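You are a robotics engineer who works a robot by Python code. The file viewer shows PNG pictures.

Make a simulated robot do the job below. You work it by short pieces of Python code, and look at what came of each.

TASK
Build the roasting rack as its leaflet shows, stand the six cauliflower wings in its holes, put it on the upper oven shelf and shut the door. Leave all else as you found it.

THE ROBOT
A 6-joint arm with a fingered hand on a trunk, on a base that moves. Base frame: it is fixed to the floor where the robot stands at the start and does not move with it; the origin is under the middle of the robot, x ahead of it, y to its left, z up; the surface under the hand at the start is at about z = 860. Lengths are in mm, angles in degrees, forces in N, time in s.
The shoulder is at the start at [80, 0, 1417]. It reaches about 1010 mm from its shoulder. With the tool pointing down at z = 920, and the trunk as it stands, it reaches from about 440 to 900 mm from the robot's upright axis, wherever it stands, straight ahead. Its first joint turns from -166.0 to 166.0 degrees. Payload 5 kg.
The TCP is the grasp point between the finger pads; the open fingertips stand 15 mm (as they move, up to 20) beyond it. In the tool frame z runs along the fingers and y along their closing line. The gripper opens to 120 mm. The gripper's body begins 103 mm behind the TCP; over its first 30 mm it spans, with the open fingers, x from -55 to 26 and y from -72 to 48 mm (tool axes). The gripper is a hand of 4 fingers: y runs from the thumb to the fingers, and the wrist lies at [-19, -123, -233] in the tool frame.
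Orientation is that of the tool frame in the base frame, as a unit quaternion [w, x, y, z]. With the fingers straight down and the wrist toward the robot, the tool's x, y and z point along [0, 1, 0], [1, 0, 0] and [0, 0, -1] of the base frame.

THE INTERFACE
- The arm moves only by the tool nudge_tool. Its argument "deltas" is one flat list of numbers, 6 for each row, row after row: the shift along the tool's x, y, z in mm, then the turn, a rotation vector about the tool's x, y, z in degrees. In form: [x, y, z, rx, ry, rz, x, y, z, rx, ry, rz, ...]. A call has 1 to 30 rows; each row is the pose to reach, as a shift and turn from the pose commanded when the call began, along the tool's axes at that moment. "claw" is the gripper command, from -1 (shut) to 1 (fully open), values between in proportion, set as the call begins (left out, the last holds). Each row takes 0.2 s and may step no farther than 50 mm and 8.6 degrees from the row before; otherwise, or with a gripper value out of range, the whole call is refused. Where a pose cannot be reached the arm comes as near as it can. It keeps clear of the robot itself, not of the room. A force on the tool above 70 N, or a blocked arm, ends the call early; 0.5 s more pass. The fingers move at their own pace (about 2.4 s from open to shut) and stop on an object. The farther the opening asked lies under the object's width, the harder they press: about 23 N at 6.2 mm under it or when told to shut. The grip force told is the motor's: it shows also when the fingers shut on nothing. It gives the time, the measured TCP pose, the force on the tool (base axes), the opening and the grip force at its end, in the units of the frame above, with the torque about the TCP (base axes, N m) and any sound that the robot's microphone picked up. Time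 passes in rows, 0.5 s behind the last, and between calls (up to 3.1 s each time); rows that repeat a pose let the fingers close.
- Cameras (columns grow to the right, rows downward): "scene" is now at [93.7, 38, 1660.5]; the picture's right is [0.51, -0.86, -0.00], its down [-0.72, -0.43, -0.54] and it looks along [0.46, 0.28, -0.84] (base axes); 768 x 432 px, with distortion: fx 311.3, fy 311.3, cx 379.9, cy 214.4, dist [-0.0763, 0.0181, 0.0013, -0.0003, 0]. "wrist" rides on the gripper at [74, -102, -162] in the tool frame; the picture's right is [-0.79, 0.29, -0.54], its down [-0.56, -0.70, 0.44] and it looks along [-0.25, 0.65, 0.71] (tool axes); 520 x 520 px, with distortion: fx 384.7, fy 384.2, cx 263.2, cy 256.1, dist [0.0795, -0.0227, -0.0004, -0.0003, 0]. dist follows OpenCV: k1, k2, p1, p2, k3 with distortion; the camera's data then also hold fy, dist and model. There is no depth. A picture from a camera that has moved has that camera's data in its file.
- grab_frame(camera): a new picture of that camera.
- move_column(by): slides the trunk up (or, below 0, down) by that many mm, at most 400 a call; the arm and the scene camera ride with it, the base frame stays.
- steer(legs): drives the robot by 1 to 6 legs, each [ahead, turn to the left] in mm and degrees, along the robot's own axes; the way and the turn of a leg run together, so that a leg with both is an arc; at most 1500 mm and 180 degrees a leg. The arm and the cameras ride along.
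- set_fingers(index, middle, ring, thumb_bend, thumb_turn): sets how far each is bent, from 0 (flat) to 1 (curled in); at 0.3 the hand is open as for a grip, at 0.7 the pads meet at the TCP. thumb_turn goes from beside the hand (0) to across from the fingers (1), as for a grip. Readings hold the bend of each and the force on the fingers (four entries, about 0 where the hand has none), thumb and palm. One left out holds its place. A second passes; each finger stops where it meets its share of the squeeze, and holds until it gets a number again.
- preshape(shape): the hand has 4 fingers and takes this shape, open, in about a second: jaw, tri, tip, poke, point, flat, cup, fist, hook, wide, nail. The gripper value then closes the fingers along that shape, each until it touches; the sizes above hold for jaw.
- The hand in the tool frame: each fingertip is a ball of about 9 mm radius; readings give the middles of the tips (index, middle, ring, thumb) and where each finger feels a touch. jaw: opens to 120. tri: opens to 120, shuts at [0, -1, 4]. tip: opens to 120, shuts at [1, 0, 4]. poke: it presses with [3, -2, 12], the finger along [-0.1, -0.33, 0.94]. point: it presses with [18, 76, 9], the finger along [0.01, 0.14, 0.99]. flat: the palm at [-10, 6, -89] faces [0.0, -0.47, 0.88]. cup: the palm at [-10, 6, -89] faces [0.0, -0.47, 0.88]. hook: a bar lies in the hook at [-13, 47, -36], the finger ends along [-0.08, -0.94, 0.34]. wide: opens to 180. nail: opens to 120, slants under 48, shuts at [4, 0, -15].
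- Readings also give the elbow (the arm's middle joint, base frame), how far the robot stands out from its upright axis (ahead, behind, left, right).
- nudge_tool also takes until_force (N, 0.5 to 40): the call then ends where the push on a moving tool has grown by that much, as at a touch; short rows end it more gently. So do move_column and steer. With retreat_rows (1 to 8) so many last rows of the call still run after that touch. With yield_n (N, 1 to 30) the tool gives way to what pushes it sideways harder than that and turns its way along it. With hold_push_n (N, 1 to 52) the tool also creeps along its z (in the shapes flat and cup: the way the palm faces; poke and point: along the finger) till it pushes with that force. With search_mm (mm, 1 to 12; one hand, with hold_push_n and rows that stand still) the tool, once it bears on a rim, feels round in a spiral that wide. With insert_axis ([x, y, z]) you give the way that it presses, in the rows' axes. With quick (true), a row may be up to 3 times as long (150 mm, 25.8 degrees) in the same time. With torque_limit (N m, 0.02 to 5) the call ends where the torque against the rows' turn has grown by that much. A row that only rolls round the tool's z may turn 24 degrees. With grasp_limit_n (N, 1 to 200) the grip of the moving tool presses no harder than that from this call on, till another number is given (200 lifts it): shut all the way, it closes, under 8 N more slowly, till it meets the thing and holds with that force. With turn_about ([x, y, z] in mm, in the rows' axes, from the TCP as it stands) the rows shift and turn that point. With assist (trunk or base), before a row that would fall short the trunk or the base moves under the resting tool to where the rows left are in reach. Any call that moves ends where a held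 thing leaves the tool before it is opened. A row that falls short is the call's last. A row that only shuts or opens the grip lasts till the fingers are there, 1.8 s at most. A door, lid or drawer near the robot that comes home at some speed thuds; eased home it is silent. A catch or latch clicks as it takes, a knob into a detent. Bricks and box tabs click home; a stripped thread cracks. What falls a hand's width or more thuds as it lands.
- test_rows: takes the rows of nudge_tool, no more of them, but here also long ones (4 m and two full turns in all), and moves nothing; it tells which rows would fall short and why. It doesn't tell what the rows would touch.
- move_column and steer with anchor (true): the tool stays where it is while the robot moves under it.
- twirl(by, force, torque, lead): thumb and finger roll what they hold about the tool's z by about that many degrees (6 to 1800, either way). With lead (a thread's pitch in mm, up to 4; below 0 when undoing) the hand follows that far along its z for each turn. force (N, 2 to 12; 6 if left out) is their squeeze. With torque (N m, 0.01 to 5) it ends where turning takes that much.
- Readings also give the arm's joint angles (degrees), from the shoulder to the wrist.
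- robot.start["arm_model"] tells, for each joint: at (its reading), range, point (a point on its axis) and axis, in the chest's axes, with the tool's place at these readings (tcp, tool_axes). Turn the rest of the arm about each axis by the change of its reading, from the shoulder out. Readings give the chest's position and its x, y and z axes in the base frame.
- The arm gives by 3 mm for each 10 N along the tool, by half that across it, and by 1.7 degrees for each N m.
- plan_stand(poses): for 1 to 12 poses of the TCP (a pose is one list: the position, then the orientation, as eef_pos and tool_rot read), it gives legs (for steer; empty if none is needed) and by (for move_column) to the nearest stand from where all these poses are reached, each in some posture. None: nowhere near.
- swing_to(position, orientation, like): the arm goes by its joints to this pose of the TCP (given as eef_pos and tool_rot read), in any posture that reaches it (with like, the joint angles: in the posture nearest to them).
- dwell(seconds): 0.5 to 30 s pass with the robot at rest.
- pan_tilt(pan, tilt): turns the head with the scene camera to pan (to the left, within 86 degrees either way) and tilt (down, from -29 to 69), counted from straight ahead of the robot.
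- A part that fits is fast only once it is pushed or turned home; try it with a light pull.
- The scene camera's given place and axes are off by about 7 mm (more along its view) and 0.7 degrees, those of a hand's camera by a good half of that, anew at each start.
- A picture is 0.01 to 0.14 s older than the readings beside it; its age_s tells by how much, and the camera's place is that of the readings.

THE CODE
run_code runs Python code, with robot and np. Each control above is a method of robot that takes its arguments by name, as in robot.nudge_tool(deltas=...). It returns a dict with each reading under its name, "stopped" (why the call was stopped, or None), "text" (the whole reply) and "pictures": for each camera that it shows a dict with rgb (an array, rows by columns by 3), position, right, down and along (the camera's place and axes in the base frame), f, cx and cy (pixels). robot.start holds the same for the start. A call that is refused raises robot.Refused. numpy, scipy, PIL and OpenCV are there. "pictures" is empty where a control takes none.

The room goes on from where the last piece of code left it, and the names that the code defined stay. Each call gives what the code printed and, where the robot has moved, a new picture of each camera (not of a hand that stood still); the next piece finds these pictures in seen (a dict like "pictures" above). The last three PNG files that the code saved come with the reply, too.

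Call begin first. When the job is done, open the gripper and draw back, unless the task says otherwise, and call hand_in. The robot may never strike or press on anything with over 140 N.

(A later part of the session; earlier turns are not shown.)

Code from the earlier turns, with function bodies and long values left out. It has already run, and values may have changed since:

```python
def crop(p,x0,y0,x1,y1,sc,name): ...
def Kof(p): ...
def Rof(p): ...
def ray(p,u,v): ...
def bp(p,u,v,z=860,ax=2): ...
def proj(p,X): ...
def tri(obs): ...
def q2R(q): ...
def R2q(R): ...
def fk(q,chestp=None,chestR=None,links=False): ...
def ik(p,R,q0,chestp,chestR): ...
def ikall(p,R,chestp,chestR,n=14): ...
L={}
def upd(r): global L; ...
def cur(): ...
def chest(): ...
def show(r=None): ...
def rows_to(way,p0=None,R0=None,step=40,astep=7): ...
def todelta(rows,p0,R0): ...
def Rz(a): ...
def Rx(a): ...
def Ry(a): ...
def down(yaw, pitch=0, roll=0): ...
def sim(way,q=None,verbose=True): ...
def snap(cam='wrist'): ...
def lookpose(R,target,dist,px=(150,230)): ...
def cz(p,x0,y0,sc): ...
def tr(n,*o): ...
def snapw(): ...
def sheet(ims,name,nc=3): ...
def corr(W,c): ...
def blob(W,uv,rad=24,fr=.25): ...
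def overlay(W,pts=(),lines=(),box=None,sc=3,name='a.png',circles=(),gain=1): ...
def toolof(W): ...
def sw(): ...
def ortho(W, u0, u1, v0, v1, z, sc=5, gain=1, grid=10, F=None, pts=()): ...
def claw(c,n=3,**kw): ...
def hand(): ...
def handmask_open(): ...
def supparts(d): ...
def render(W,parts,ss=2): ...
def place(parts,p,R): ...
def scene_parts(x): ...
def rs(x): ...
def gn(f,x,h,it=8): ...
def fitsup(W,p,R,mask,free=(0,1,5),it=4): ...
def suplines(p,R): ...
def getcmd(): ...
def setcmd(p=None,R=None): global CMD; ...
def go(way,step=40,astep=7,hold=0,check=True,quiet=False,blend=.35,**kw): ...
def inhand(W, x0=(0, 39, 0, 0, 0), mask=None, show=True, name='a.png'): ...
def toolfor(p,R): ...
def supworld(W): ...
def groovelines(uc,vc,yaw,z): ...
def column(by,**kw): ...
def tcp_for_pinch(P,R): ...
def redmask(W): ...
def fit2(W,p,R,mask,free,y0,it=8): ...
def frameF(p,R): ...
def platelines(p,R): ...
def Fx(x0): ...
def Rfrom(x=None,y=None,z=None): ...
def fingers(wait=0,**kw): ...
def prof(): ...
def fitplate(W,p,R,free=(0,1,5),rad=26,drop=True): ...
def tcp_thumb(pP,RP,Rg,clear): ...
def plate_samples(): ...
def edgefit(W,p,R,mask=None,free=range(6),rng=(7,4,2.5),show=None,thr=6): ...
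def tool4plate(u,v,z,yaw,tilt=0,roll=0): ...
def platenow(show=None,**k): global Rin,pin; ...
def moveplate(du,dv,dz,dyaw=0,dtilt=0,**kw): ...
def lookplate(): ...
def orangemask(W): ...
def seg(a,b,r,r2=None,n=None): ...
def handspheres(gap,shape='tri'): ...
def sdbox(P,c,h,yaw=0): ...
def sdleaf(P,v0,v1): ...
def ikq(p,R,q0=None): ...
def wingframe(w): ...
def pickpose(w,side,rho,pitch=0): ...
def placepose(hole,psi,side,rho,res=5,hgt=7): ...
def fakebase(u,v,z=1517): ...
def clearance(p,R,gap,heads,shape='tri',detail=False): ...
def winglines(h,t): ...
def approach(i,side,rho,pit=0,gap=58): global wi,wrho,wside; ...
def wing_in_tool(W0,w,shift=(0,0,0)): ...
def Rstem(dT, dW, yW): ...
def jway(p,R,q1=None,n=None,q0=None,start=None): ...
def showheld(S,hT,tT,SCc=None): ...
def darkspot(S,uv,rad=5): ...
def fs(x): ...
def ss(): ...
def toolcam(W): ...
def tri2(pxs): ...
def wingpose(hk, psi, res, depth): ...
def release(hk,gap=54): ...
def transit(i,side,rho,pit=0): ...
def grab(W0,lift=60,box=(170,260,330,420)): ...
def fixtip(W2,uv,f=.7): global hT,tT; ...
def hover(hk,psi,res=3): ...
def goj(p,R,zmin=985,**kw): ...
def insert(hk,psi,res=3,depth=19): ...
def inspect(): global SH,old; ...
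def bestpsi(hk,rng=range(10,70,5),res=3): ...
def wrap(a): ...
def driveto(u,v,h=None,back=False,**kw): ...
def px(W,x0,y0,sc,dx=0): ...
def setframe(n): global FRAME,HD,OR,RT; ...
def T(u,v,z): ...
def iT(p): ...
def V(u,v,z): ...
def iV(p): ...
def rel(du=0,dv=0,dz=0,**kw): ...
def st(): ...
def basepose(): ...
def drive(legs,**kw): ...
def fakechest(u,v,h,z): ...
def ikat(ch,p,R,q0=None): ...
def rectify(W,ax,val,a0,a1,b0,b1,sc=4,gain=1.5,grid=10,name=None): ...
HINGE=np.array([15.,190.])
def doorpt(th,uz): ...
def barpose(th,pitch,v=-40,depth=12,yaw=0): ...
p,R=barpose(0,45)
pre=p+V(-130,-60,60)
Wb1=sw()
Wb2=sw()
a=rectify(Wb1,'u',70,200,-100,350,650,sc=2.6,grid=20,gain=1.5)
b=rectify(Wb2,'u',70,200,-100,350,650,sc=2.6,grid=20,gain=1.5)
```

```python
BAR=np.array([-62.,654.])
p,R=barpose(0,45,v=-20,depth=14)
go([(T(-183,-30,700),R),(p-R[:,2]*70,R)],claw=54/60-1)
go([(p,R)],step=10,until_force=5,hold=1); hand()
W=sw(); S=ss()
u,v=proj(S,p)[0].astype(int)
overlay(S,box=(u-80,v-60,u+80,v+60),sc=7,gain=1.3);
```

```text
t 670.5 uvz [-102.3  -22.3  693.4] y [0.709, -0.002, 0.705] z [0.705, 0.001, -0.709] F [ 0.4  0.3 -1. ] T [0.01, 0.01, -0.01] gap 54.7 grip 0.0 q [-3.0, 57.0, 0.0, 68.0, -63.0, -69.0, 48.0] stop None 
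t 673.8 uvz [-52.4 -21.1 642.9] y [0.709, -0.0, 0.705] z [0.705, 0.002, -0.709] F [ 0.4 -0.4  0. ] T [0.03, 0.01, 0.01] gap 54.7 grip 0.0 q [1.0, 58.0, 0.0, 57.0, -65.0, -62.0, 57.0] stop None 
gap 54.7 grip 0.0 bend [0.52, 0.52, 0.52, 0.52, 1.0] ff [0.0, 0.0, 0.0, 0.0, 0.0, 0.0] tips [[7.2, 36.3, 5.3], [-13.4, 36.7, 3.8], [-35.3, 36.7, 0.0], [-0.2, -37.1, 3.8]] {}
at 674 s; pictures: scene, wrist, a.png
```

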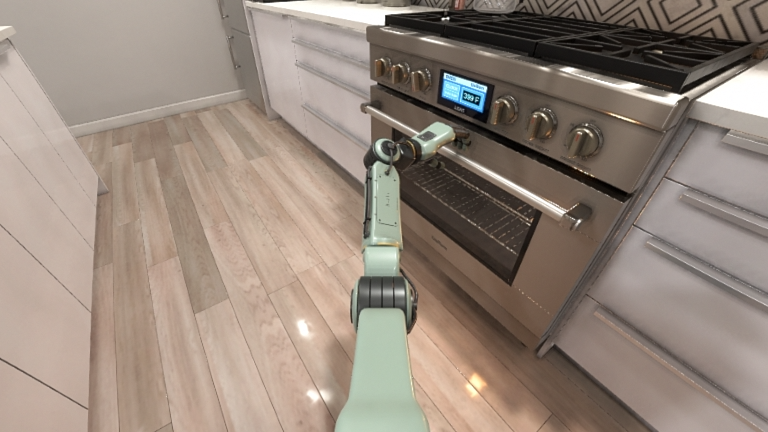

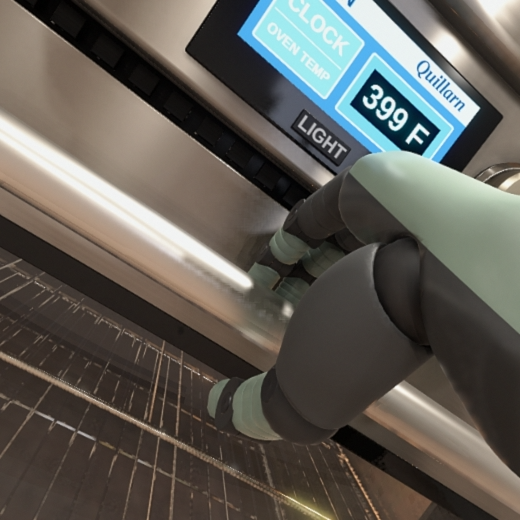

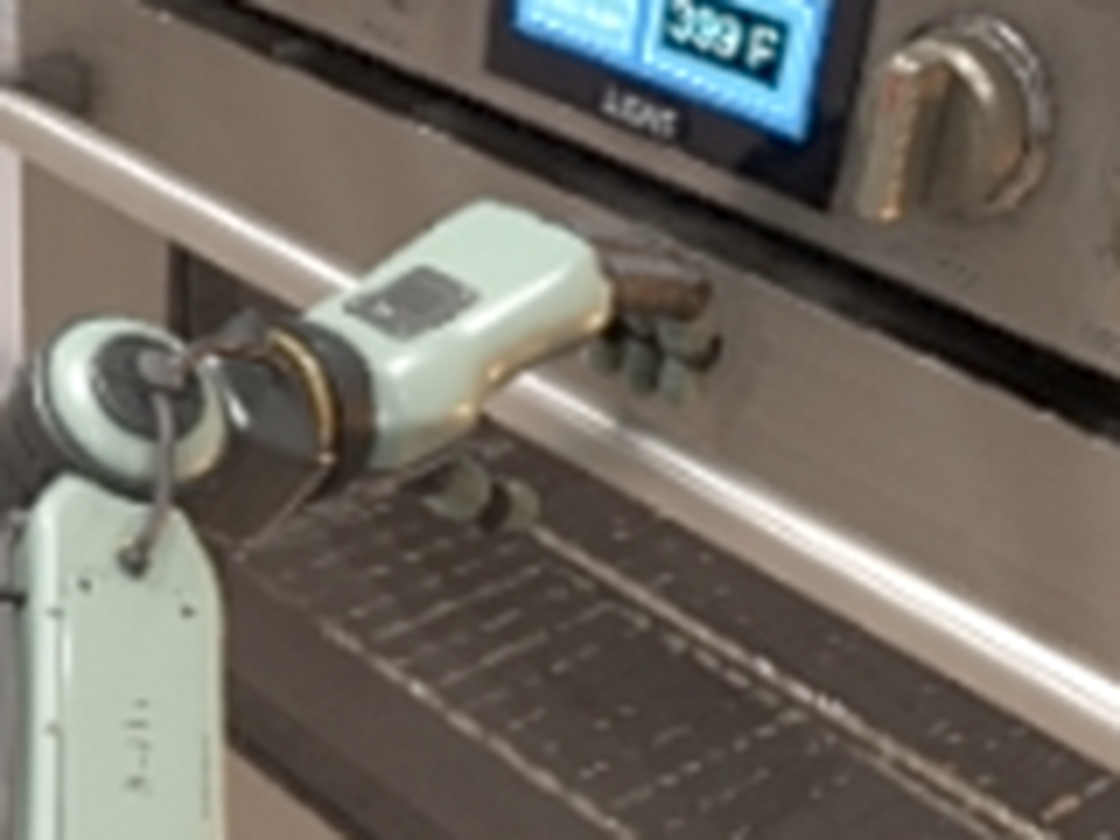

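```python
DEP=20
go([barpose(0,45,v=-20,depth=DEP)],step=6,until_force=5,quiet=True)
claw(-1,8); hand(); st()
def arc(th0,th1,pitchf,v=-20,n=None,**kw):
    n=n or max(1,int(abs(th1-th0)/1.5))
    return go([barpose(t,pitchf(t),v=v,depth=DEP) for t in np.linspace(th0,th1,n+1)[1:]],**kw)
pf=lambda t:45+t*.25
arc(0,2,pf,n=4,until_force=25,hold=2); hand()
arc(2,6,pf,n=4,until_force=25,hold=2); hand()
```

```text
gap 5.5 grip 22.2 bend [0.7, 0.72, 0.7, 0.73, 1.0] ff [12.4, 1.4, 4.4, 0.0, 23.1, 0.1] tips [[7.7, 10.6, 3.4], [-14.2, 3.9, 2.2], [-35.3, 7.9, -0.3], [0.2, -7.1, 1.8]] {'touch': [[8.8, 16.7, -17.9], [-11.2, 5.0, -4.8], [-37.5, 11.9, -11.8], [0.0, -8.1, -15.7]]}
t 677.9 uvz [-47.7 -18.7 636.7] y [0.709, 0.002, 0.706] z [0.705, 0.007, -0.709] F [-0.4 -0.6  0.2] T [0.07, -0.09, 0.15] gap 5.5 grip 22.2 q [1.0, 58.0, 0.0, 55.0, -66.0, -61.0, 58.0] stop None {'touch': [[8.8, 16.7, -17.9], [-11.2, 5.0, -4.8], [-37.5, 11.9, -11.8], [0.0, -8.1, -15.7]]}
t 679.3 uvz [-56.8 -18.4 633.4] y [0.705, 0.005, 0.71] z [0.71, -0.001, -0.705] F [16.8  5.9 -0.3] T [-0.1, 0.16, 0.14] gap 5.5 grip 22.8 q [0.0, 56.0, 0.0, 58.0, -66.0, -62.0, 57.0] stop None {'touch': [[9.5, 19.1, -17.4], [-14.5, 18.1, -15.0], [-37.2, 14.2, -11.9], [1.0, -5.6, -14.7]]}
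gap 5.5 grip 22.8 bend [0.69, 0.71, 0.7, 0.72, 1.0] ff [16.6, 1.8, 6.3, 0.1, 19.7, 0.0] tips [[7.7, 13.4, 4.5], [-14.0, 5.6, 2.5], [-35.9, 8.4, 1.2], [0.7, -4.9, 1.0]] {'touch': [[9.5, 19.1, -17.4], [-14.5, 18.1, -15.0], [-37.2, 14.2, -11.9], [1.0, -5.6, -14.7]]}
t 681.2 uvz [-90.  -20.6 625. ] y [0.684, 0.003, 0.73] z [0.73, 0.001, -0.684] F [11.1  1.5  0.1] T [-0.02, 0.07, 0.11] gap 5.5 grip 23.0 q [-2.0, 52.0, 0.0, 64.0, -68.0, -64.0, 57.0] stop None {'touch': [[8.8, 19.0, -19.2], [-14.1, 17.3, -16.6], [-38.3, 18.1, -16.7], [1.7, -5.8, -14.7]]}
gap 5.5 grip 23.0 bend [0.69, 0.71, 0.7, 0.72, 1.0] ff [13.9, 1.6, 4.7, 0.0, 20.5, 0.1] tips [[7.2, 12.3, 3.8], [-13.8, 4.8, 2.3], [-35.9, 8.4, 1.2], [0.9, -3.4, 1.2]] {'touch': [[8.8, 19.0, -19.2], [-14.1, 17.3, -16.6], [-38.3, 18.1, -16.7], [1.7, -5.8, -14.7]]}
at 681 s; pictures: scene, wrist
```

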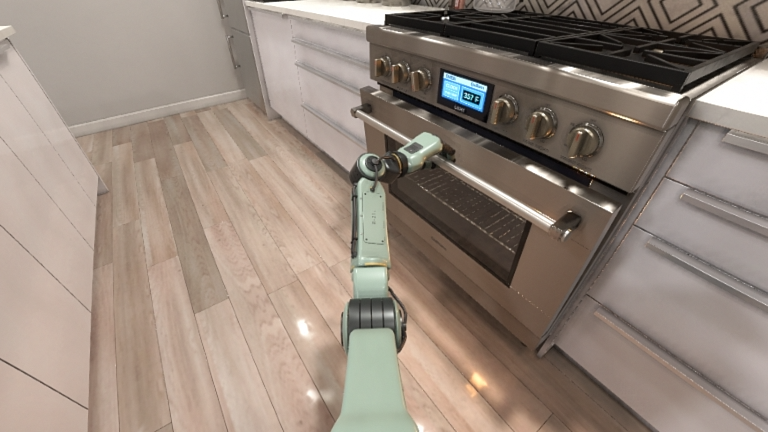

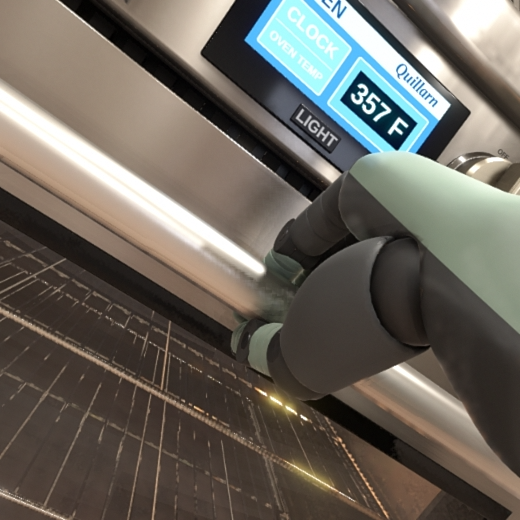

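```python
def doorF(th):
    F=iV(L.get('mean force',L['ft_force']));b=doorpt(th,BAR)-HINGE;r=b/np.linalg.norm(b);t=np.array([-r[1],r[0]])
    f=np.array([F[0],F[2]]);print('th',th,'radial',round(f@r,1),'tang(open+)',round(f@t,1),'side',round(F[1],1),'ff',L['finger forces'],'stop',L['stopped']);return f@r,f@t
th=6
for t1 in (12,20,30,40):
    arc(th,t1,pf,until_force=20,hold=2,quiet=True);th=t1;fr,ft=doorF(th)
    if L['stopped'] or abs(fr)>14: break
st()
```

```text
th 12 radial -4.4 tang(open+) -7.1 side 2.0 ff [12.2, 0.9, 3.7, 0.0, 21.7, 0.1] stop None
th 20 radial -6.1 tang(open+) -8.0 side 3.0 ff [11.9, 0.6, 3.8, 0.0, 21.9, 0.0] stop None
th 30 radial -9.5 tang(open+) -8.9 side 3.0 ff [13.0, 1.0, 4.4, 0.0, 23.3, 0.0] stop None
th 40 radial -13.2 tang(open+) -8.5 side 1.9 ff [14.2, 1.4, 4.5, 0.0, 22.5, 0.0] stop None
t 694.6 uvz [-319.9  -19.9  480. ] y [0.574, 0.006, 0.819] z [0.819, 0.002, -0.574] F [15.6  1.9 -2.1] T [-0.05, -0.02, 0.03] gap 5.2 grip 22.8 q [-22.0, 30.0, 0.0, 75.0, -88.0, -77.0, 75.0] stop None {'touch': [[8.7, 19.6, -18.9], [-14.7, 17.0, -15.9], [-36.6, 17.7, -17.8], [1.3, -6.4, -15.3]]}
at 695 s; pictures: scene, wrist
```

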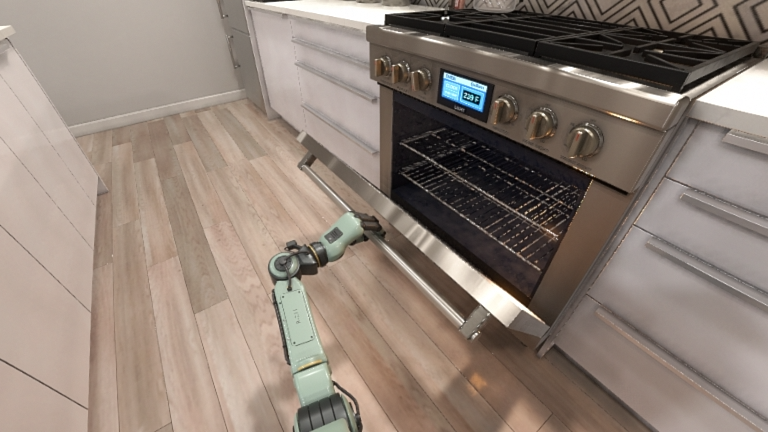

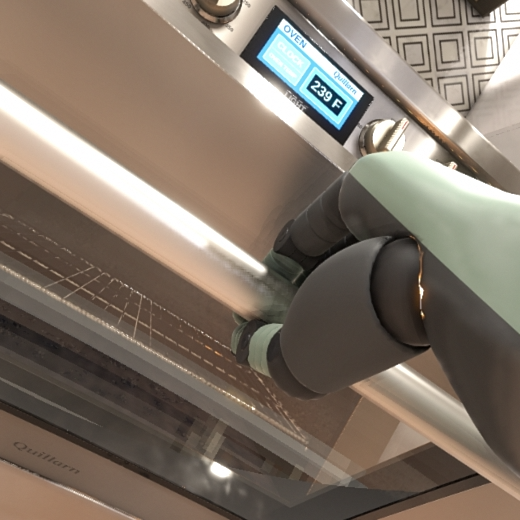

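```python
HINGE=np.array([22.,190.])
go([barpose(40,pf(40),v=-20,depth=DEP)],hold=2,quiet=True);doorF(40)
for t in (39.5,39,38,36):
    go([barpose(t,pf(t),v=-20,depth=DEP)],step=3,hold=2,quiet=True);doorF(t)
th=36
```

```text
th 40 radial -7.7 tang(open+) -6.0 side 0.2 ff [13.9, 1.3, 4.9, 0.0, 21.8, 0.0] stop None
th 39.5 radial -3.7 tang(open+) -0.0 side 0.3 ff [11.9, 0.8, 4.1, 0.0, 25.3, 0.0] stop None
th 39 radial -3.1 tang(open+) 0.7 side -0.3 ff [12.5, 0.8, 4.0, 0.0, 25.1, 0.1] stop None
th 38 radial -3.5 tang(open+) 0.7 side -1.1 ff [13.0, 0.8, 4.0, 0.0, 24.5, 0.1] stop None
th 36 radial -4.7 tang(open+) 0.9 side -1.4 ff [13.4, 1.0, 3.8, 0.0, 24.4, 0.0] stop None
at 700 s; pictures: scene, wrist
```

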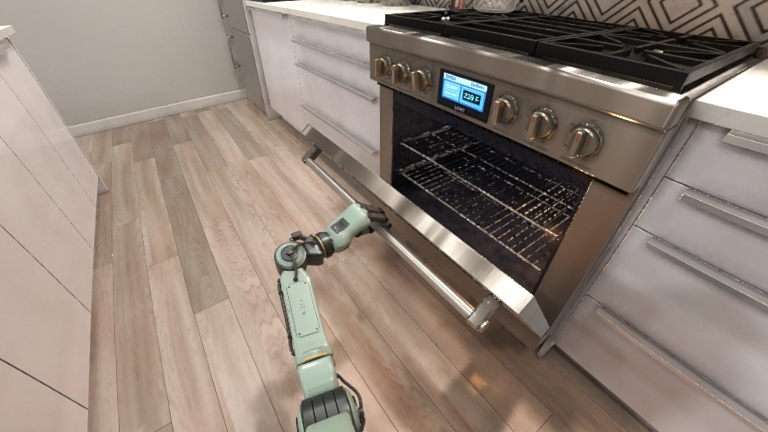

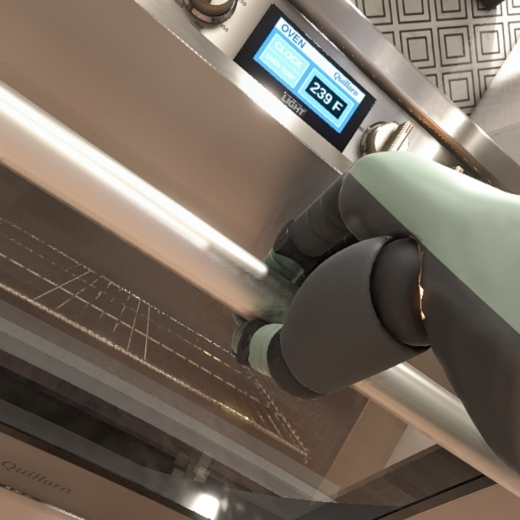

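```python
HINGE=np.array([25.,190.])
pf=lambda t:45+t*.3
for t1 in (45,53,60):
    arc(th,t1,pf,until_force=20,hold=2,quiet=True);th=t1;fr,ft=doorF(th)
    if L['stopped'] or abs(fr)>14: break
for t in (th-1,th-2.5):
    go([barpose(t,pf(t),v=-20,depth=DEP)],step=3,hold=2,quiet=True);doorF(t)
th=t; st()
```

```text
th 45 radial -8.1 tang(open+) -5.3 side 1.3 ff [13.8, 1.2, 3.8, 0.0, 20.9, 0.0] stop None
th 53 radial -11.3 tang(open+) -5.6 side -0.3 ff [14.0, 1.2, 4.5, 0.0, 19.9, 0.1] stop None
th 60 radial -12.4 tang(open+) -4.3 side 1.4 ff [14.6, 0.9, 4.1, 0.1, 21.2, 0.0] stop None
th 59 radial -8.6 tang(open+) -1.1 side 0.5 ff [13.4, 0.2, 3.2, 0.0, 24.0, 0.0] stop None
th 57.5 radial -9.3 tang(open+) -0.8 side -0.1 ff [14.6, 0.4, 3.2, 0.0, 24.1, 0.1] stop None
t 712.1 uvz [-391.5  -19.1  354.4] y [0.46, 0.001, 0.888] z [0.888, 0.002, -0.46] F [ 9.  -0.1 -2.7] T [0.01, -0.01, 0.07] gap 4.7 grip 22.9 q [-30.0, 31.0, 0.0, 46.0, -101.0, -87.0, 104.0] stop None {'touch': [[8.1, 19.4, -19.8], [-15.1, 16.5, -16.9], [-37.9, 18.3, -18.6], [0.5, -8.1, -22.9]]}
at 712 s; pictures: scene, wrist
```

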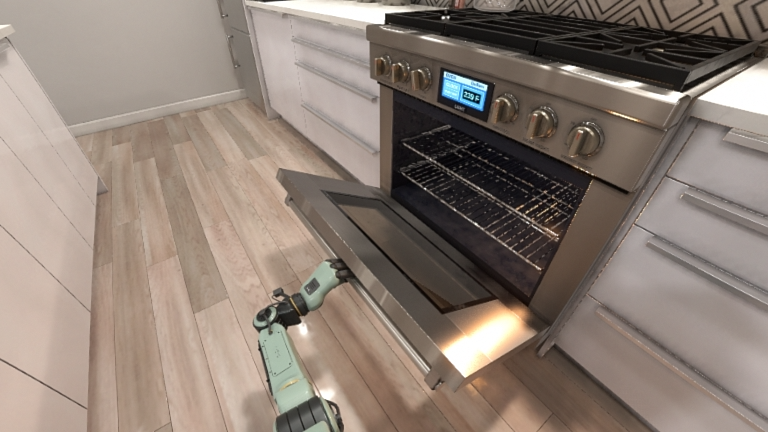

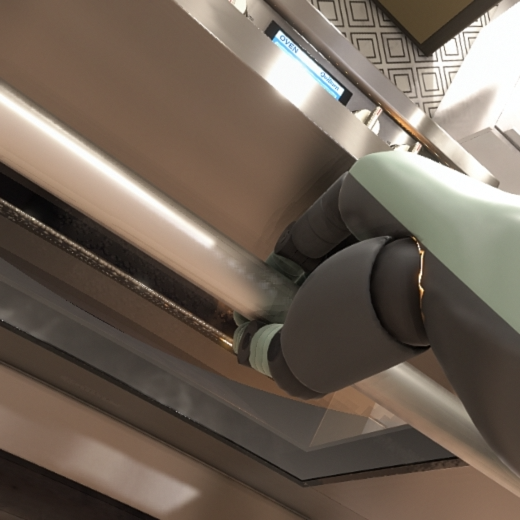

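```python
DR=-4.
def barpose(th,pitch,v=-20,depth=20,yaw=0):
    b=doorpt(th,BAR);r=(b-HINGE)/np.linalg.norm(b-HINGE);b=b+r*DR*min(1,th/58);R=down(yaw,pitch);return T(b[0],v,b[1])+R[:,2]*depth,R
go([barpose(th,pf(th))],hold=2,quiet=True);doorF(th)
column(-70,anchor=True); claw(-1,3); doorF(th); st()
for t in (62,66,70,73): print(t,ikq(*barpose(t,pf(t)),q0=np.array(L['joint angles'])))
```

```text
th 57.5 radial -2.3 tang(open+) -0.7 side -0.5 ff [14.5, 0.4, 2.7, 0.0, 22.7, 0.0] stop None
chest z 728.1 None
th 57.5 radial -1.6 tang(open+) -0.8 side 3.1 ff [14.7, 0.4, 1.8, 0.1, 17.2, 0.0] stop None
t 715.1 uvz [-391.   -19.2  354.3] y [0.462, 0.001, 0.887] z [0.887, -0.002, -0.462] F [1.8 3.1 0.2] T [-0.0, -0.02, -0.08] gap 4.8 grip 23.3 q [-30.0, 28.0, 0.0, 63.0, -100.0, -84.0, 90.0] stop None {'touch': [[8.1, 19.3, -21.2], [-14.7, 16.7, -18.3], [-38.0, 18.2, -19.7], [0.7, -8.7, -22.8]]}
62 [ -31.1   28.2    0.    55.8 -101.   -87.    96.6]
66 [ -31.9   30.4    0.    45.7 -102.3  -89.7  104.3]
70 [ -32.5   35.6    0.    29.2 -102.9  -93.1  115.1]
73 None
at 715 s; pictures: scene, wrist
```

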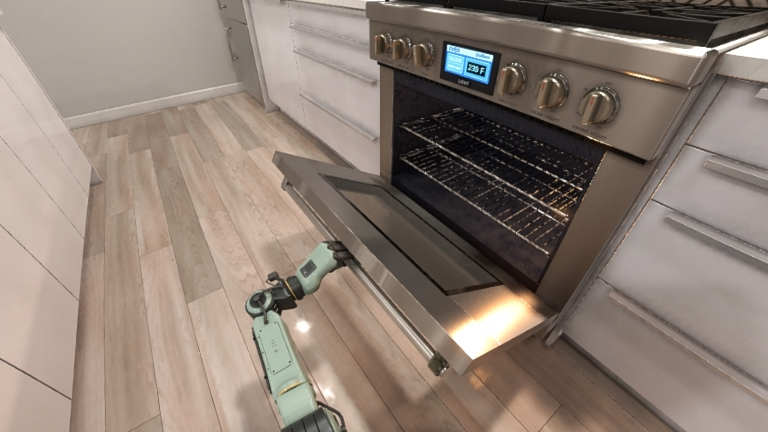

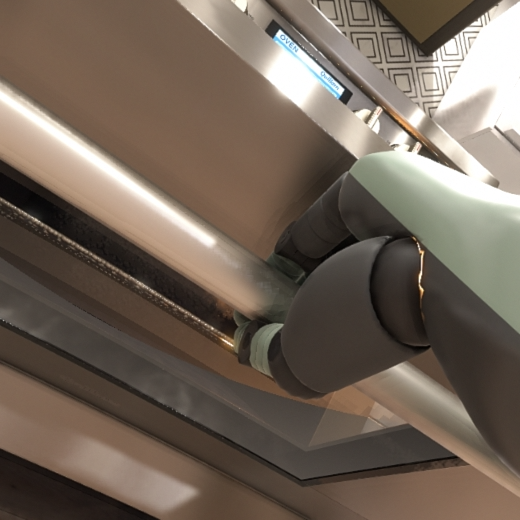

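```python
S0=ss(); W0=sw()
claw(24/60-1,5); hand(); doorF(th)
W1=sw()
upd(robot.dwell(seconds=5)); hand(); doorF(th)
S1=ss(); W2=sw()
sheet([overlay(V_,box=(0,60,340,400),sc=1.5,name=None) for V_ in (W0,W1,W2)],'a.png',3)
sheet([overlay(V_,box=(400,280,520,400),sc=6,name=None) for V_ in (S0,S1)],'b.png',2)
```

```text
gap 22.5 grip 0.1 bend [0.61, 0.62, 0.62, 0.62, 1.0] ff [0.0, 0.0, 0.0, 0.0, 0.1, 0.0] tips [[7.1, 21.4, 4.4], [-13.7, 21.6, 5.1], [-36.1, 20.2, 0.0], [-0.1, -21.5, 3.7]] {}
th 57.5 radial -0.7 tang(open+) 0.5 side 0.5 ff [0.0, 0.0, 0.0, 0.0, 0.1, 0.0] stop None
gap 22.5 grip 0.1 bend [0.61, 0.62, 0.62, 0.62, 1.0] ff [0.0, 0.0, 0.0, 0.1, 0.1, 0.0] tips [[7.1, 21.4, 4.4], [-13.7, 21.6, 5.1], [-36.1, 20.2, 0.0], [-0.1, -21.5, 3.7]] {}
th 57.5 radial -0.1 tang(open+) -0.0 side 0.0 ff [0.0, 0.0, 0.0, 0.1, 0.1, 0.0] stop None
at 722 s; pictures: scene, wrist, a.png, b.png
```

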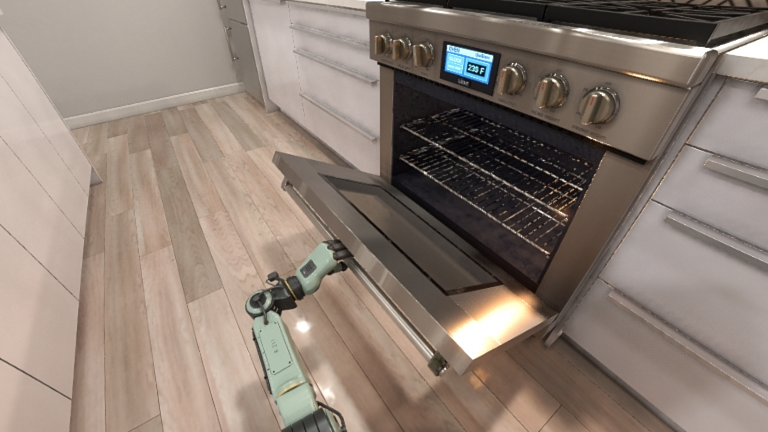

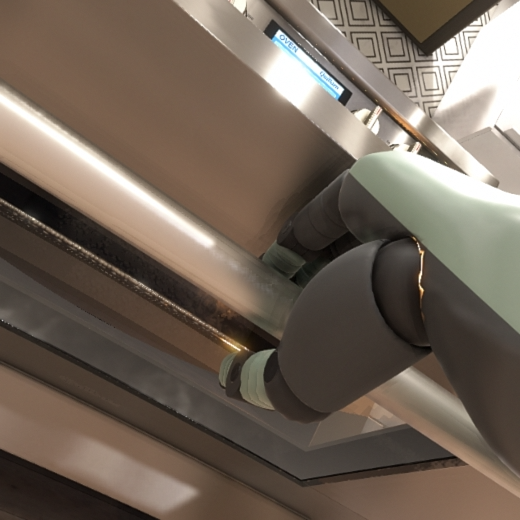

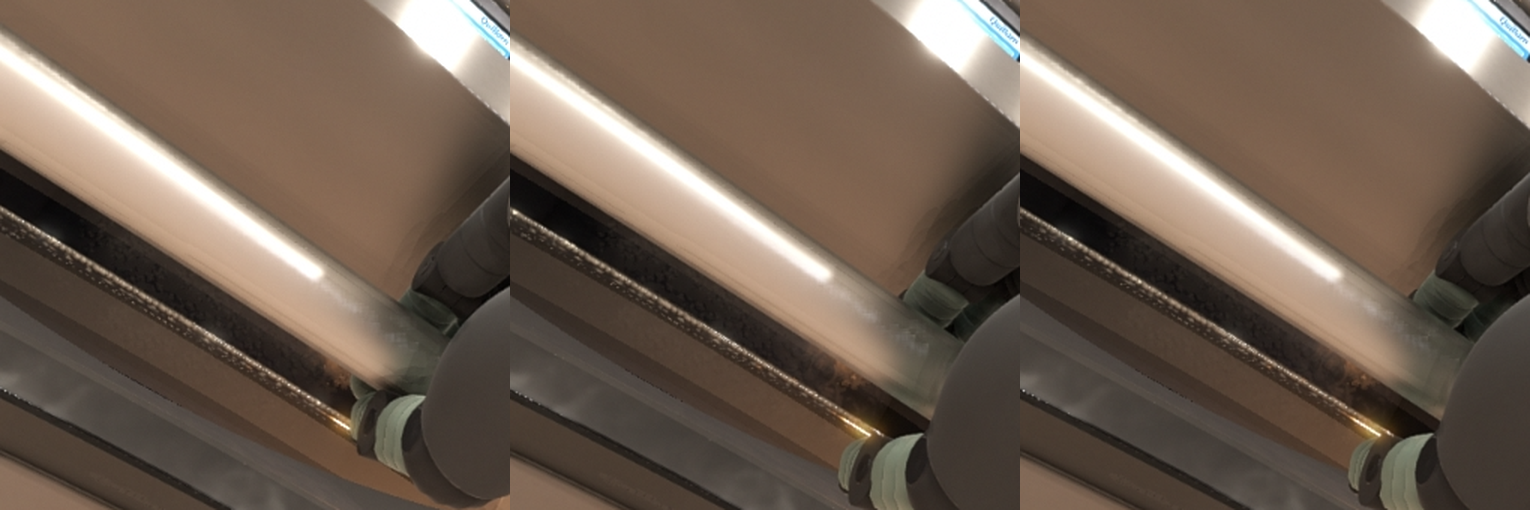

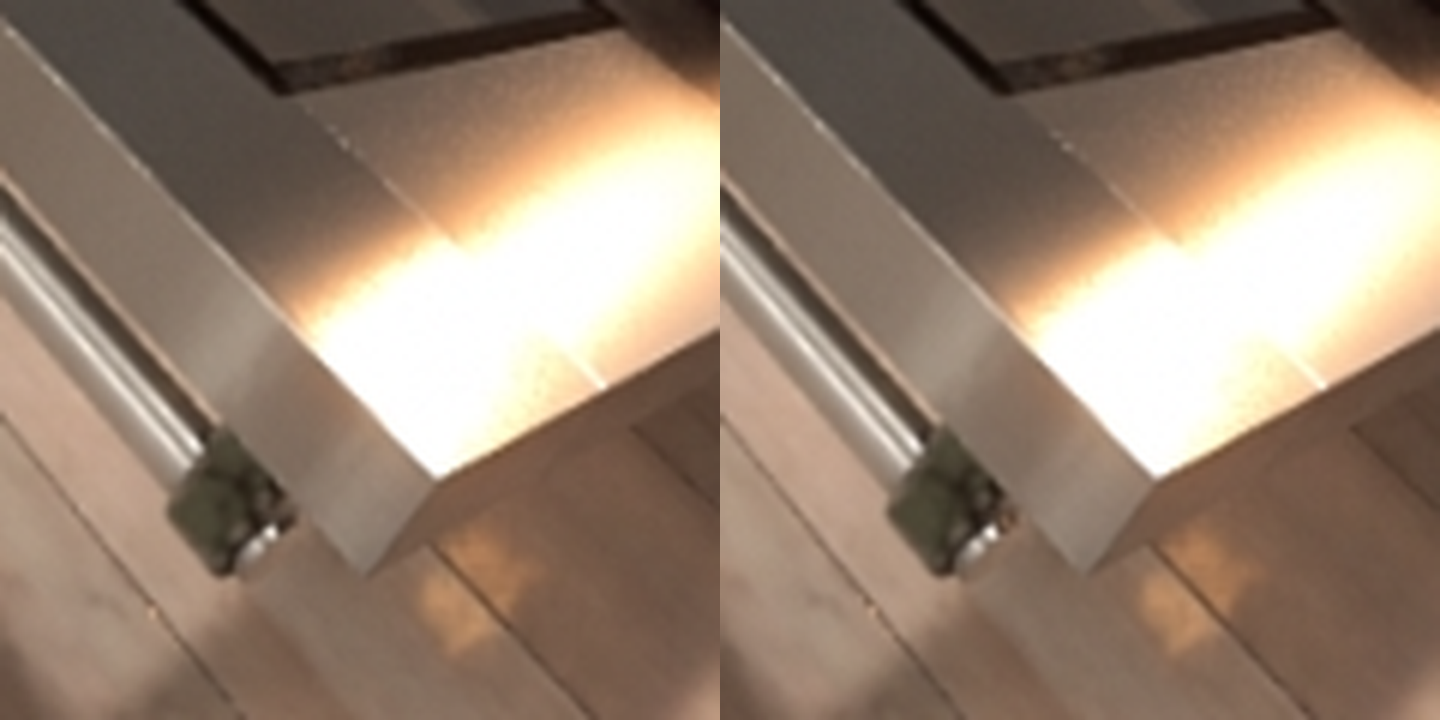

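```python
def testway(way):
    p0,R0=getcmd();r=robot.test_rows(deltas=todelta(way,p0,R0));return r['text']
pf2=lambda t:62+(t-57.5)*.55
for v in (-120,-180):
    way=[barpose(th,pf2(th),v=v)]+[barpose(t,pf2(t),v=v) for t in (62,66,70,73,76,78)]
    e,qs=sim(way); print(v,testway(way)[:600])
```

```text
sim err 0.0 qend [ -32.    25.2    0.    28.6 -108.3  -99.4  125.2] min elbow/wrist z [337.6 144.8] n 9
-120 would fall short: row 2, 3, 4, 5, 6, 7 (row 2: the arm would meet the robot's body; short by 5.0 mm and 0.0 degrees; another posture of the arm reaches the last pose; with assist the robot looks for a place from which the rows are in reach)
fingertips at the last pose, as now bent (base frame): [[-1467.0, 1108.0, 215.0], [-1446.0, 1110.0, 215.0], [-1424.0, 1108.0, 216.0], [-1459.0, 1095.0, 174.0]]
sim err 0.0 qend [ -31.6   11.2    0.    51.2 -109.7  -96.2  117.2] min elbow/wrist z [324.  144.8] n 11
-180 would fall short: row 2, 3, 4, 5, 6, 7 (row 2: the arm would meet the robot's body; short by 29.0 mm and 2.0 degrees; the last pose is in reach with the trunk moved by 50.0 mm; with assist the robot looks for a place from which the rows are in reach)
fingertips at the last pose, as now bent (base frame): [[-1408.0, 1114.0, 214.0], [-1387.0, 1116.0, 214.0], [-1364.0, 1114.0, 216.0], [-1399.0, 1101.0, 174.0]]
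at 722 s; pictures: scene, wrist
```

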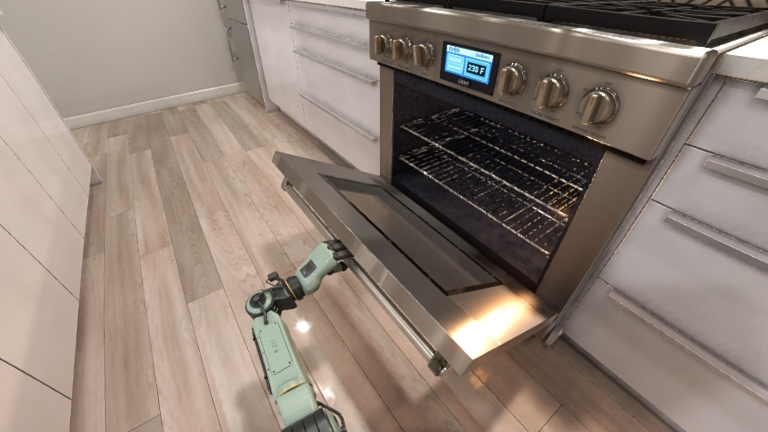

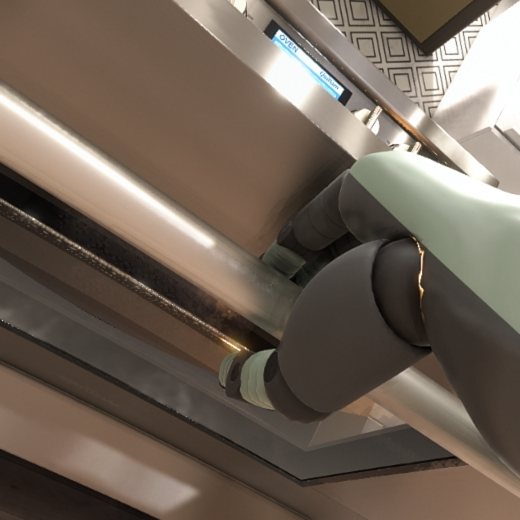

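```python
pf2=lambda t:62+(t-57.5)*.2
for v in (-20,-50,-75):
    way=[barpose(th,pf2(th),v=v)]+[barpose(t,pf2(t),v=v) for t in (62,66,70,72,74,76)]
    e,qs=sim(way); print(v,testway(way)[:200].split('\n')[0])
```

```text
sim err 17.6 qend [ -33.    40.9    0.    11.9 -101.2  -93.7  127.1] min elbow/wrist z [384.3 209.4] n 7
-20 would fall short: row 6, 7 (row 6: the arm is stretched; short by 14.0 mm and 0.0 degrees; no clear posture reaches the last pose from here; it does with the tool turned by [-30.0, -3.0, 0.0] degrees 
sim err 1.5 qend [ -33.    39.3    0.    11.9 -101.3  -96.   128.5] min elbow/wrist z [366.4 194.6] n 7
-50 every row is in reach
sim err 0.0 qend [ -32.9   27.3    0.    35.2 -102.4  -93.8  117.4] min elbow/wrist z [354.3 193.1] n 8
-75 every row is in reach
at 722 s; pictures: scene, wrist
```

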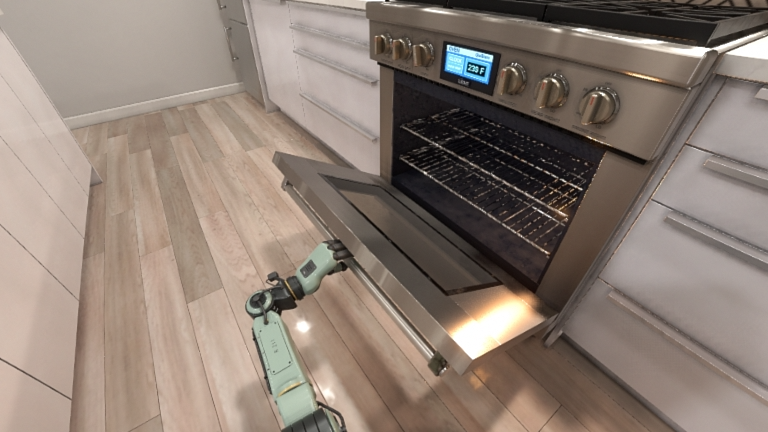

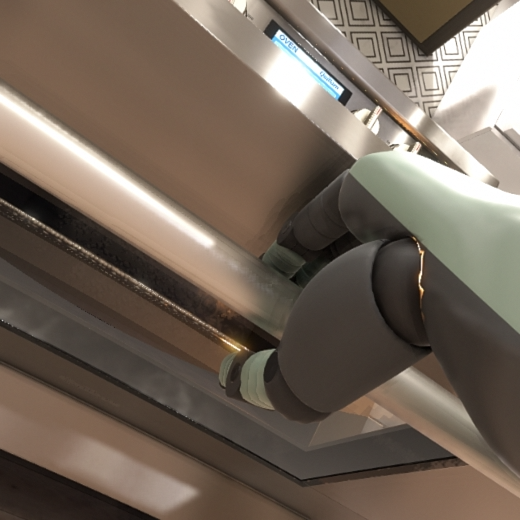

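```python
pf2=lambda t:62.2+(t-57.5)*.35
go([barpose(th,pf2(th),v=-75)],step=15,until_force=6,quiet=True); doorF(th)
claw(-1,6,grasp_limit_n=14); hand()
for t1 in (63,68,73):
    arc(th,t1,pf2,v=-75,until_force=15,hold=2,quiet=True,check=False);th=t1;fr,ft=doorF(th)
    if L['stopped'] or abs(fr)>14: break
st(); hand()
```

```text
th 57.5 radial -0.5 tang(open+) 0.2 side 0.6 ff [0.0, 0.4, 0.0, 0.0, 0.1, 0.0] stop None
gap 1.9 grip 14.5 bend [0.68, 0.72, 0.71, 0.73, 1.0] ff [13.3, 0.0, 3.5, 0.0, 14.1, 0.0] tips [[8.2, 10.8, 4.8], [-14.4, 4.3, 1.1], [-35.7, 5.2, 0.0], [0.2, -8.0, 2.5]] {'touch': [[9.5, 15.7, -21.0], None, [-38.0, 14.8, -19.2], [1.5, -11.2, -23.4]]}
th 63 radial -4.1 tang(open+) -3.2 side 0.2 ff [13.7, 0.0, 2.8, 0.0, 14.5, 0.0] stop None
th 68 radial -10.3 tang(open+) -4.1 side -0.2 ff [15.1, 0.0, 2.5, 0.0, 13.7, 0.0] stop None
th 73 radial -9.9 tang(open+) -3.6 side -1.0 ff [14.6, 0.1, 3.0, 0.0, 13.8, 0.0] stop None
t 733.8 uvz [-416.8  -75.6  234.6] y [0.382, -0.004, 0.924] z [0.924, -0.001, -0.382] F [10.3 -1.   2.5] T [0.03, -0.0, 0.04] gap 1.6 grip 14.6 q [-32.0, 25.0, 0.0, 43.0, -105.0, -93.0, 112.0] stop None {'touch': [[9.3, 15.7, -21.2], None, [-36.8, 15.6, -19.2], [0.2, -11.2, -22.7]]}
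gap 1.6 grip 14.6 bend [0.68, 0.72, 0.71, 0.73, 1.0] ff [14.6, 0.1, 3.0, 0.0, 13.8, 0.0] tips [[8.1, 10.2, 4.6], [-14.6, 2.9, 1.7], [-35.2, 5.8, -0.2], [-0.1, -7.9, 2.8]] {'touch': [[9.3, 15.7, -21.2], None, [-36.8, 15.6, -19.2], [0.2, -11.2, -22.7]]}
at 734 s; pictures: scene, wrist
```

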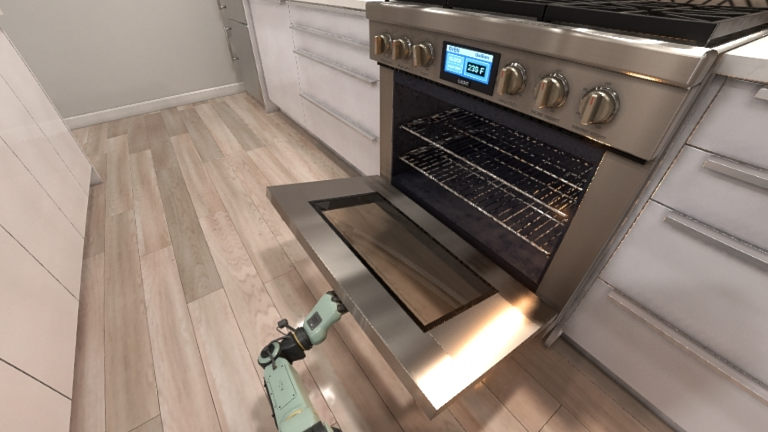

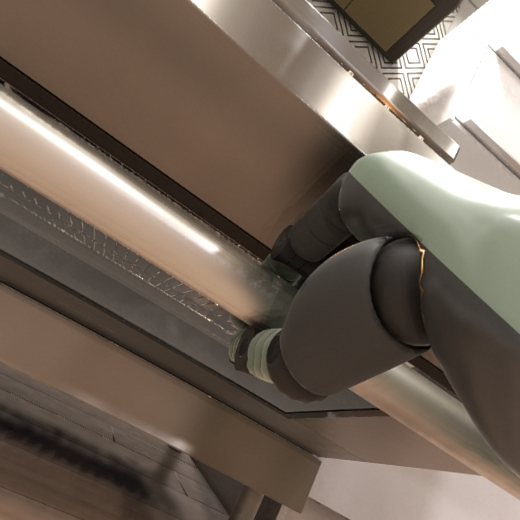

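```python
GRIP73=(cur()[0].copy(),cur()[1].copy(),basepose(),L['chest position'][2])
claw(22/60-1,5); hand(); Wd0=sw(); upd(robot.dwell(seconds=3)); doorF(th)
claw(35/60-1,4); hand(); doorF(th); Wd1=sw()
p,R=getcmd(); way=[(p-R[:,2]*45,R),(p+V(-110,0,45),R)]
print(testway(way)[:200])
sheet([overlay(V_,box=(0,0,400,400),sc=1.7,name=None) for V_ in (Wd0,Wd1)],'a.png',2)
```

```text
gap 20.2 grip 0.0 bend [0.63, 0.63, 0.63, 0.64, 1.0] ff [0.0, 5.5, 0.1, 0.1, 0.0, 0.0] tips [[7.4, 20.1, 4.4], [-13.5, 19.9, 5.3], [-35.0, 20.1, 1.6], [-0.3, -22.1, 3.5]] {'touch': [None, [-14.1, 63.8, -38.6], None, None]}
th 73 radial -0.7 tang(open+) 4.9 side -0.0 ff [0.0, 3.9, 0.0, 0.1, 0.1, 0.0] stop None
gap 33.1 grip 0.0 bend [0.58, 0.57, 0.58, 0.6, 1.0] ff [0.0, 3.4, 0.0, 0.1, 0.0, 0.1] tips [[8.1, 26.9, 4.9], [-14.4, 27.7, 5.5], [-35.3, 26.4, 1.8], [0.6, -26.9, 4.2]] {'touch': [None, [-14.4, 68.7, -39.6], None, None]}
th 73 radial -0.6 tang(open+) 4.7 side 0.3 ff [0.0, 3.4, 0.0, 0.1, 0.0, 0.1] stop None
every row is in reach
fingertips at the last pose, as now bent (base frame): [[-1502.0, 1001.0, 303.0], [-1480.0, 1003.0, 304.0], [-1459.0, 1001.0, 305.0], [-1492.0, 980.0, 253.0]]
at 742 s; pictures: scene, wrist, a.png
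```

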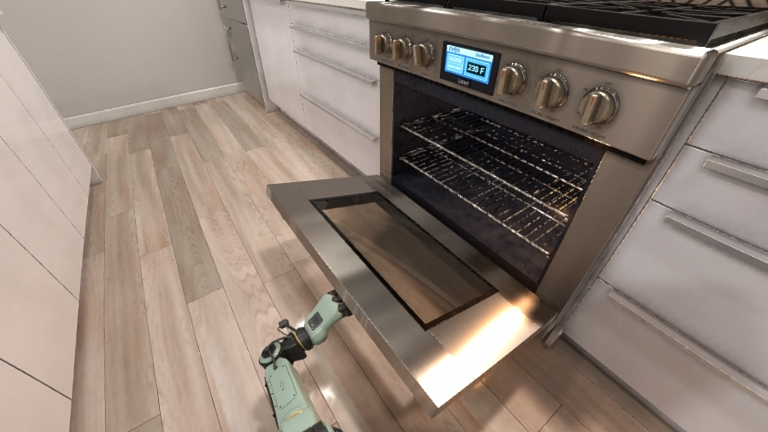

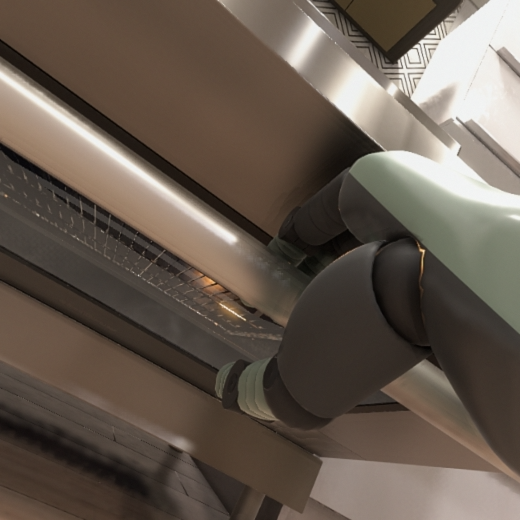

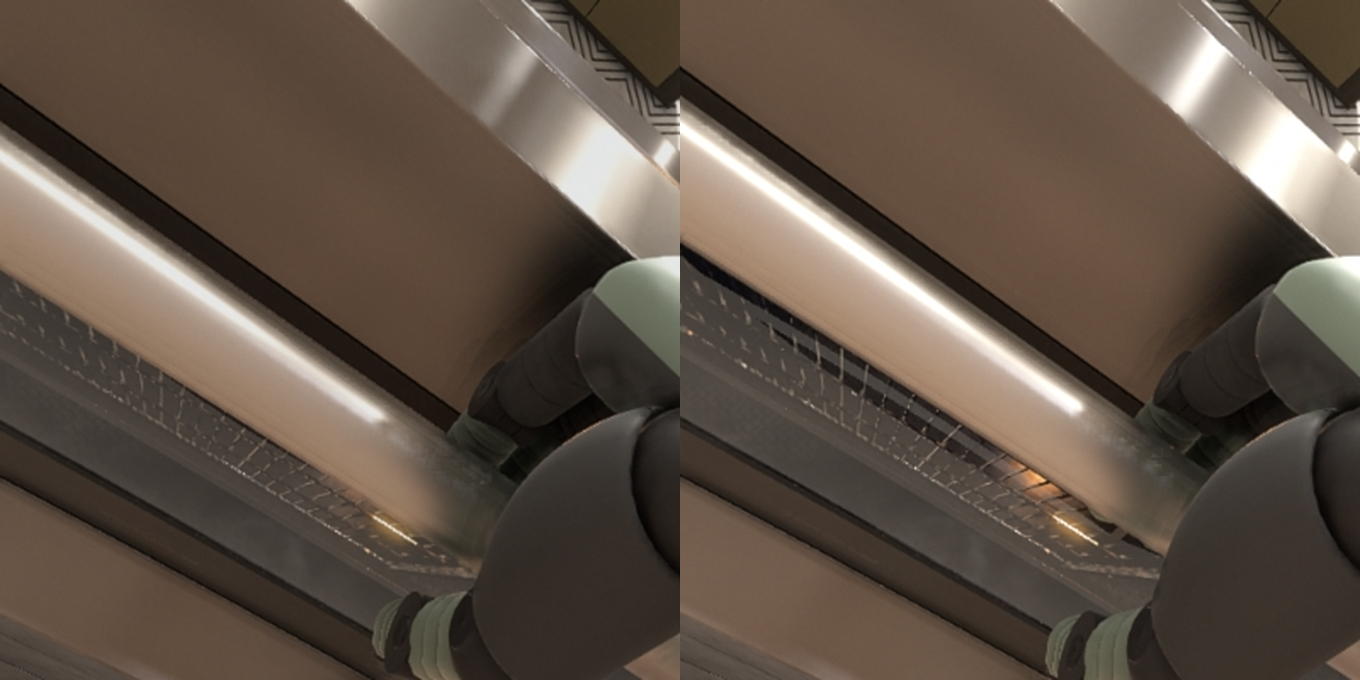

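```python
p,R=getcmd(); c=p-R[:,2]*20+R[:,1]*5
R2=down(0,76); p2=c+R2[:,2]*14-R2[:,1]*4
way=[(p2,R2),(p2+V(-.95,0,.31)*45,R2),(p2+V(-100,0,45),down(0,70))]
sim(way); print(testway(way)[:200].split('\n')[0])
if 'every row' in testway(way):
    for w in way:
        go([w],step=8,astep=2,until_force=8,check=False); hand()
        if L['stopped']: break
```

```text
sim err 0.0 qend [ -44.1   22.1    0.    54.3 -104.8 -102.3  100.7] min elbow/wrist z [366.  176.4] n 6
every row is in reach
t 743.8 uvz [-424.3  -76.6  240.5] y [0.244, -0.003, 0.97] z [0.97, -0.001, -0.244] F [-0.8  0.9  0.6] T [0.0, 0.03, -0.03] gap 33.2 grip 0.1 q [-32.0, 32.0, 0.0, 23.0, -111.0, -101.0, 124.0] stop None 
gap 33.2 grip 0.1 bend [0.58, 0.58, 0.58, 0.6, 1.0] ff [0.0, 0.1, 0.0, 0.0, 0.0, 0.0] tips [[8.1, 26.9, 4.9], [-14.1, 26.6, 4.5], [-35.3, 26.4, 1.8], [0.6, -26.9, 4.2]] {}
t 746.1 uvz [-469.2  -75.9  253.2] y [0.246, -0.003, 0.969] z [0.969, -0.001, -0.246] F [-0.1 -0.3 -0.1] T [-0.0, -0.01, 0.01] gap 32.4 grip 0.1 q [-37.0, 28.0, 0.0, 34.0, -110.0, -102.0, 116.0] stop None 
gap 32.4 grip 0.1 bend [0.58, 0.58, 0.58, 0.6, 1.0] ff [0.1, 0.0, 0.0, 0.0, 0.0, 0.0] tips [[8.0, 26.2, 5.6], [-14.1, 26.6, 4.5], [-35.8, 26.7, 0.4], [-0.3, -27.9, 4.3]] {}
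t 749.2 uvz [-526.5  -74.4  283.7] y [0.342, 0.004, 0.94] z [0.94, -0.003, -0.342] F [0.3 0.7 0.7] T [-0.03, 0.01, 0.02] gap 31.7 grip 0.1 q [-44.0, 22.0, 0.0, 54.0, -105.0, -102.0, 100.0] stop None 
gap 31.7 grip 0.1 bend [0.58, 0.58, 0.58, 0.6, 1.0] ff [0.1, 0.1, 0.1, 0.0, 0.0, 0.0] tips [[8.0, 26.2, 5.6], [-14.1, 26.6, 4.5], [-35.8, 26.7, 0.4], [-0.3, -27.9, 4.3]] {}
at 749 s; pictures: scene, wrist
```

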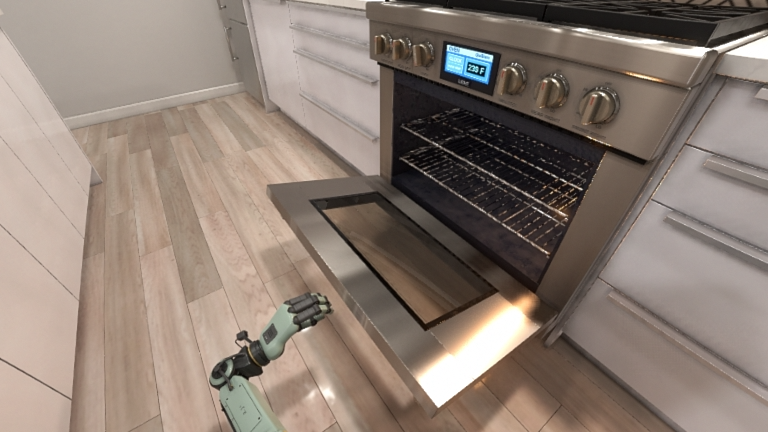

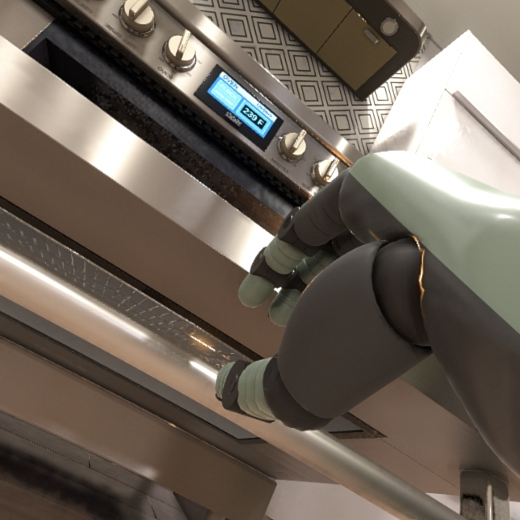

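```python
Sd73=ss(); OUT73=cur()
column(250)
go([(T(-480,-130,560),down(0,50))],hold=1); Wc1=sw(); Sc1=ss()
go([(T(-300,-200,560),down(0,55))],hold=1); Wc2=sw()
sheet([overlay(V_,sc=1.6,name=None,gain=1.8) for V_ in (Wc1,Wc2)],'a.png',2)
overlay(Sd73,box=(360,50,640,330),sc=4,name='b.png',gain=1.8);
```

```text
chest z 976.6 None
t 753.8 uvz [-480.8 -130.3  559.8] y [0.646, 0.005, 0.763] z [0.763, 0.004, -0.646] F [ 0.1 -0.1 -0.6] T [0.04, -0.0, 0.04] gap 31.7 grip 0.0 q [-39.0, 10.0, 0.0, 92.0, -88.0, -94.0, 78.0] stop None 
t 755.4 uvz [-299.4 -199.   559.6] y [0.577, -0.002, 0.816] z [0.816, 0.001, -0.577] F [ 1.2  0.5 -0.8] T [-0.0, -0.01, -0.01] gap 31.7 grip 0.0 q [-14.0, 4.0, 0.0, 96.0, -88.0, -69.0, 80.0] stop None
at 755 s; pictures: scene, wrist, a.png, b.png
```

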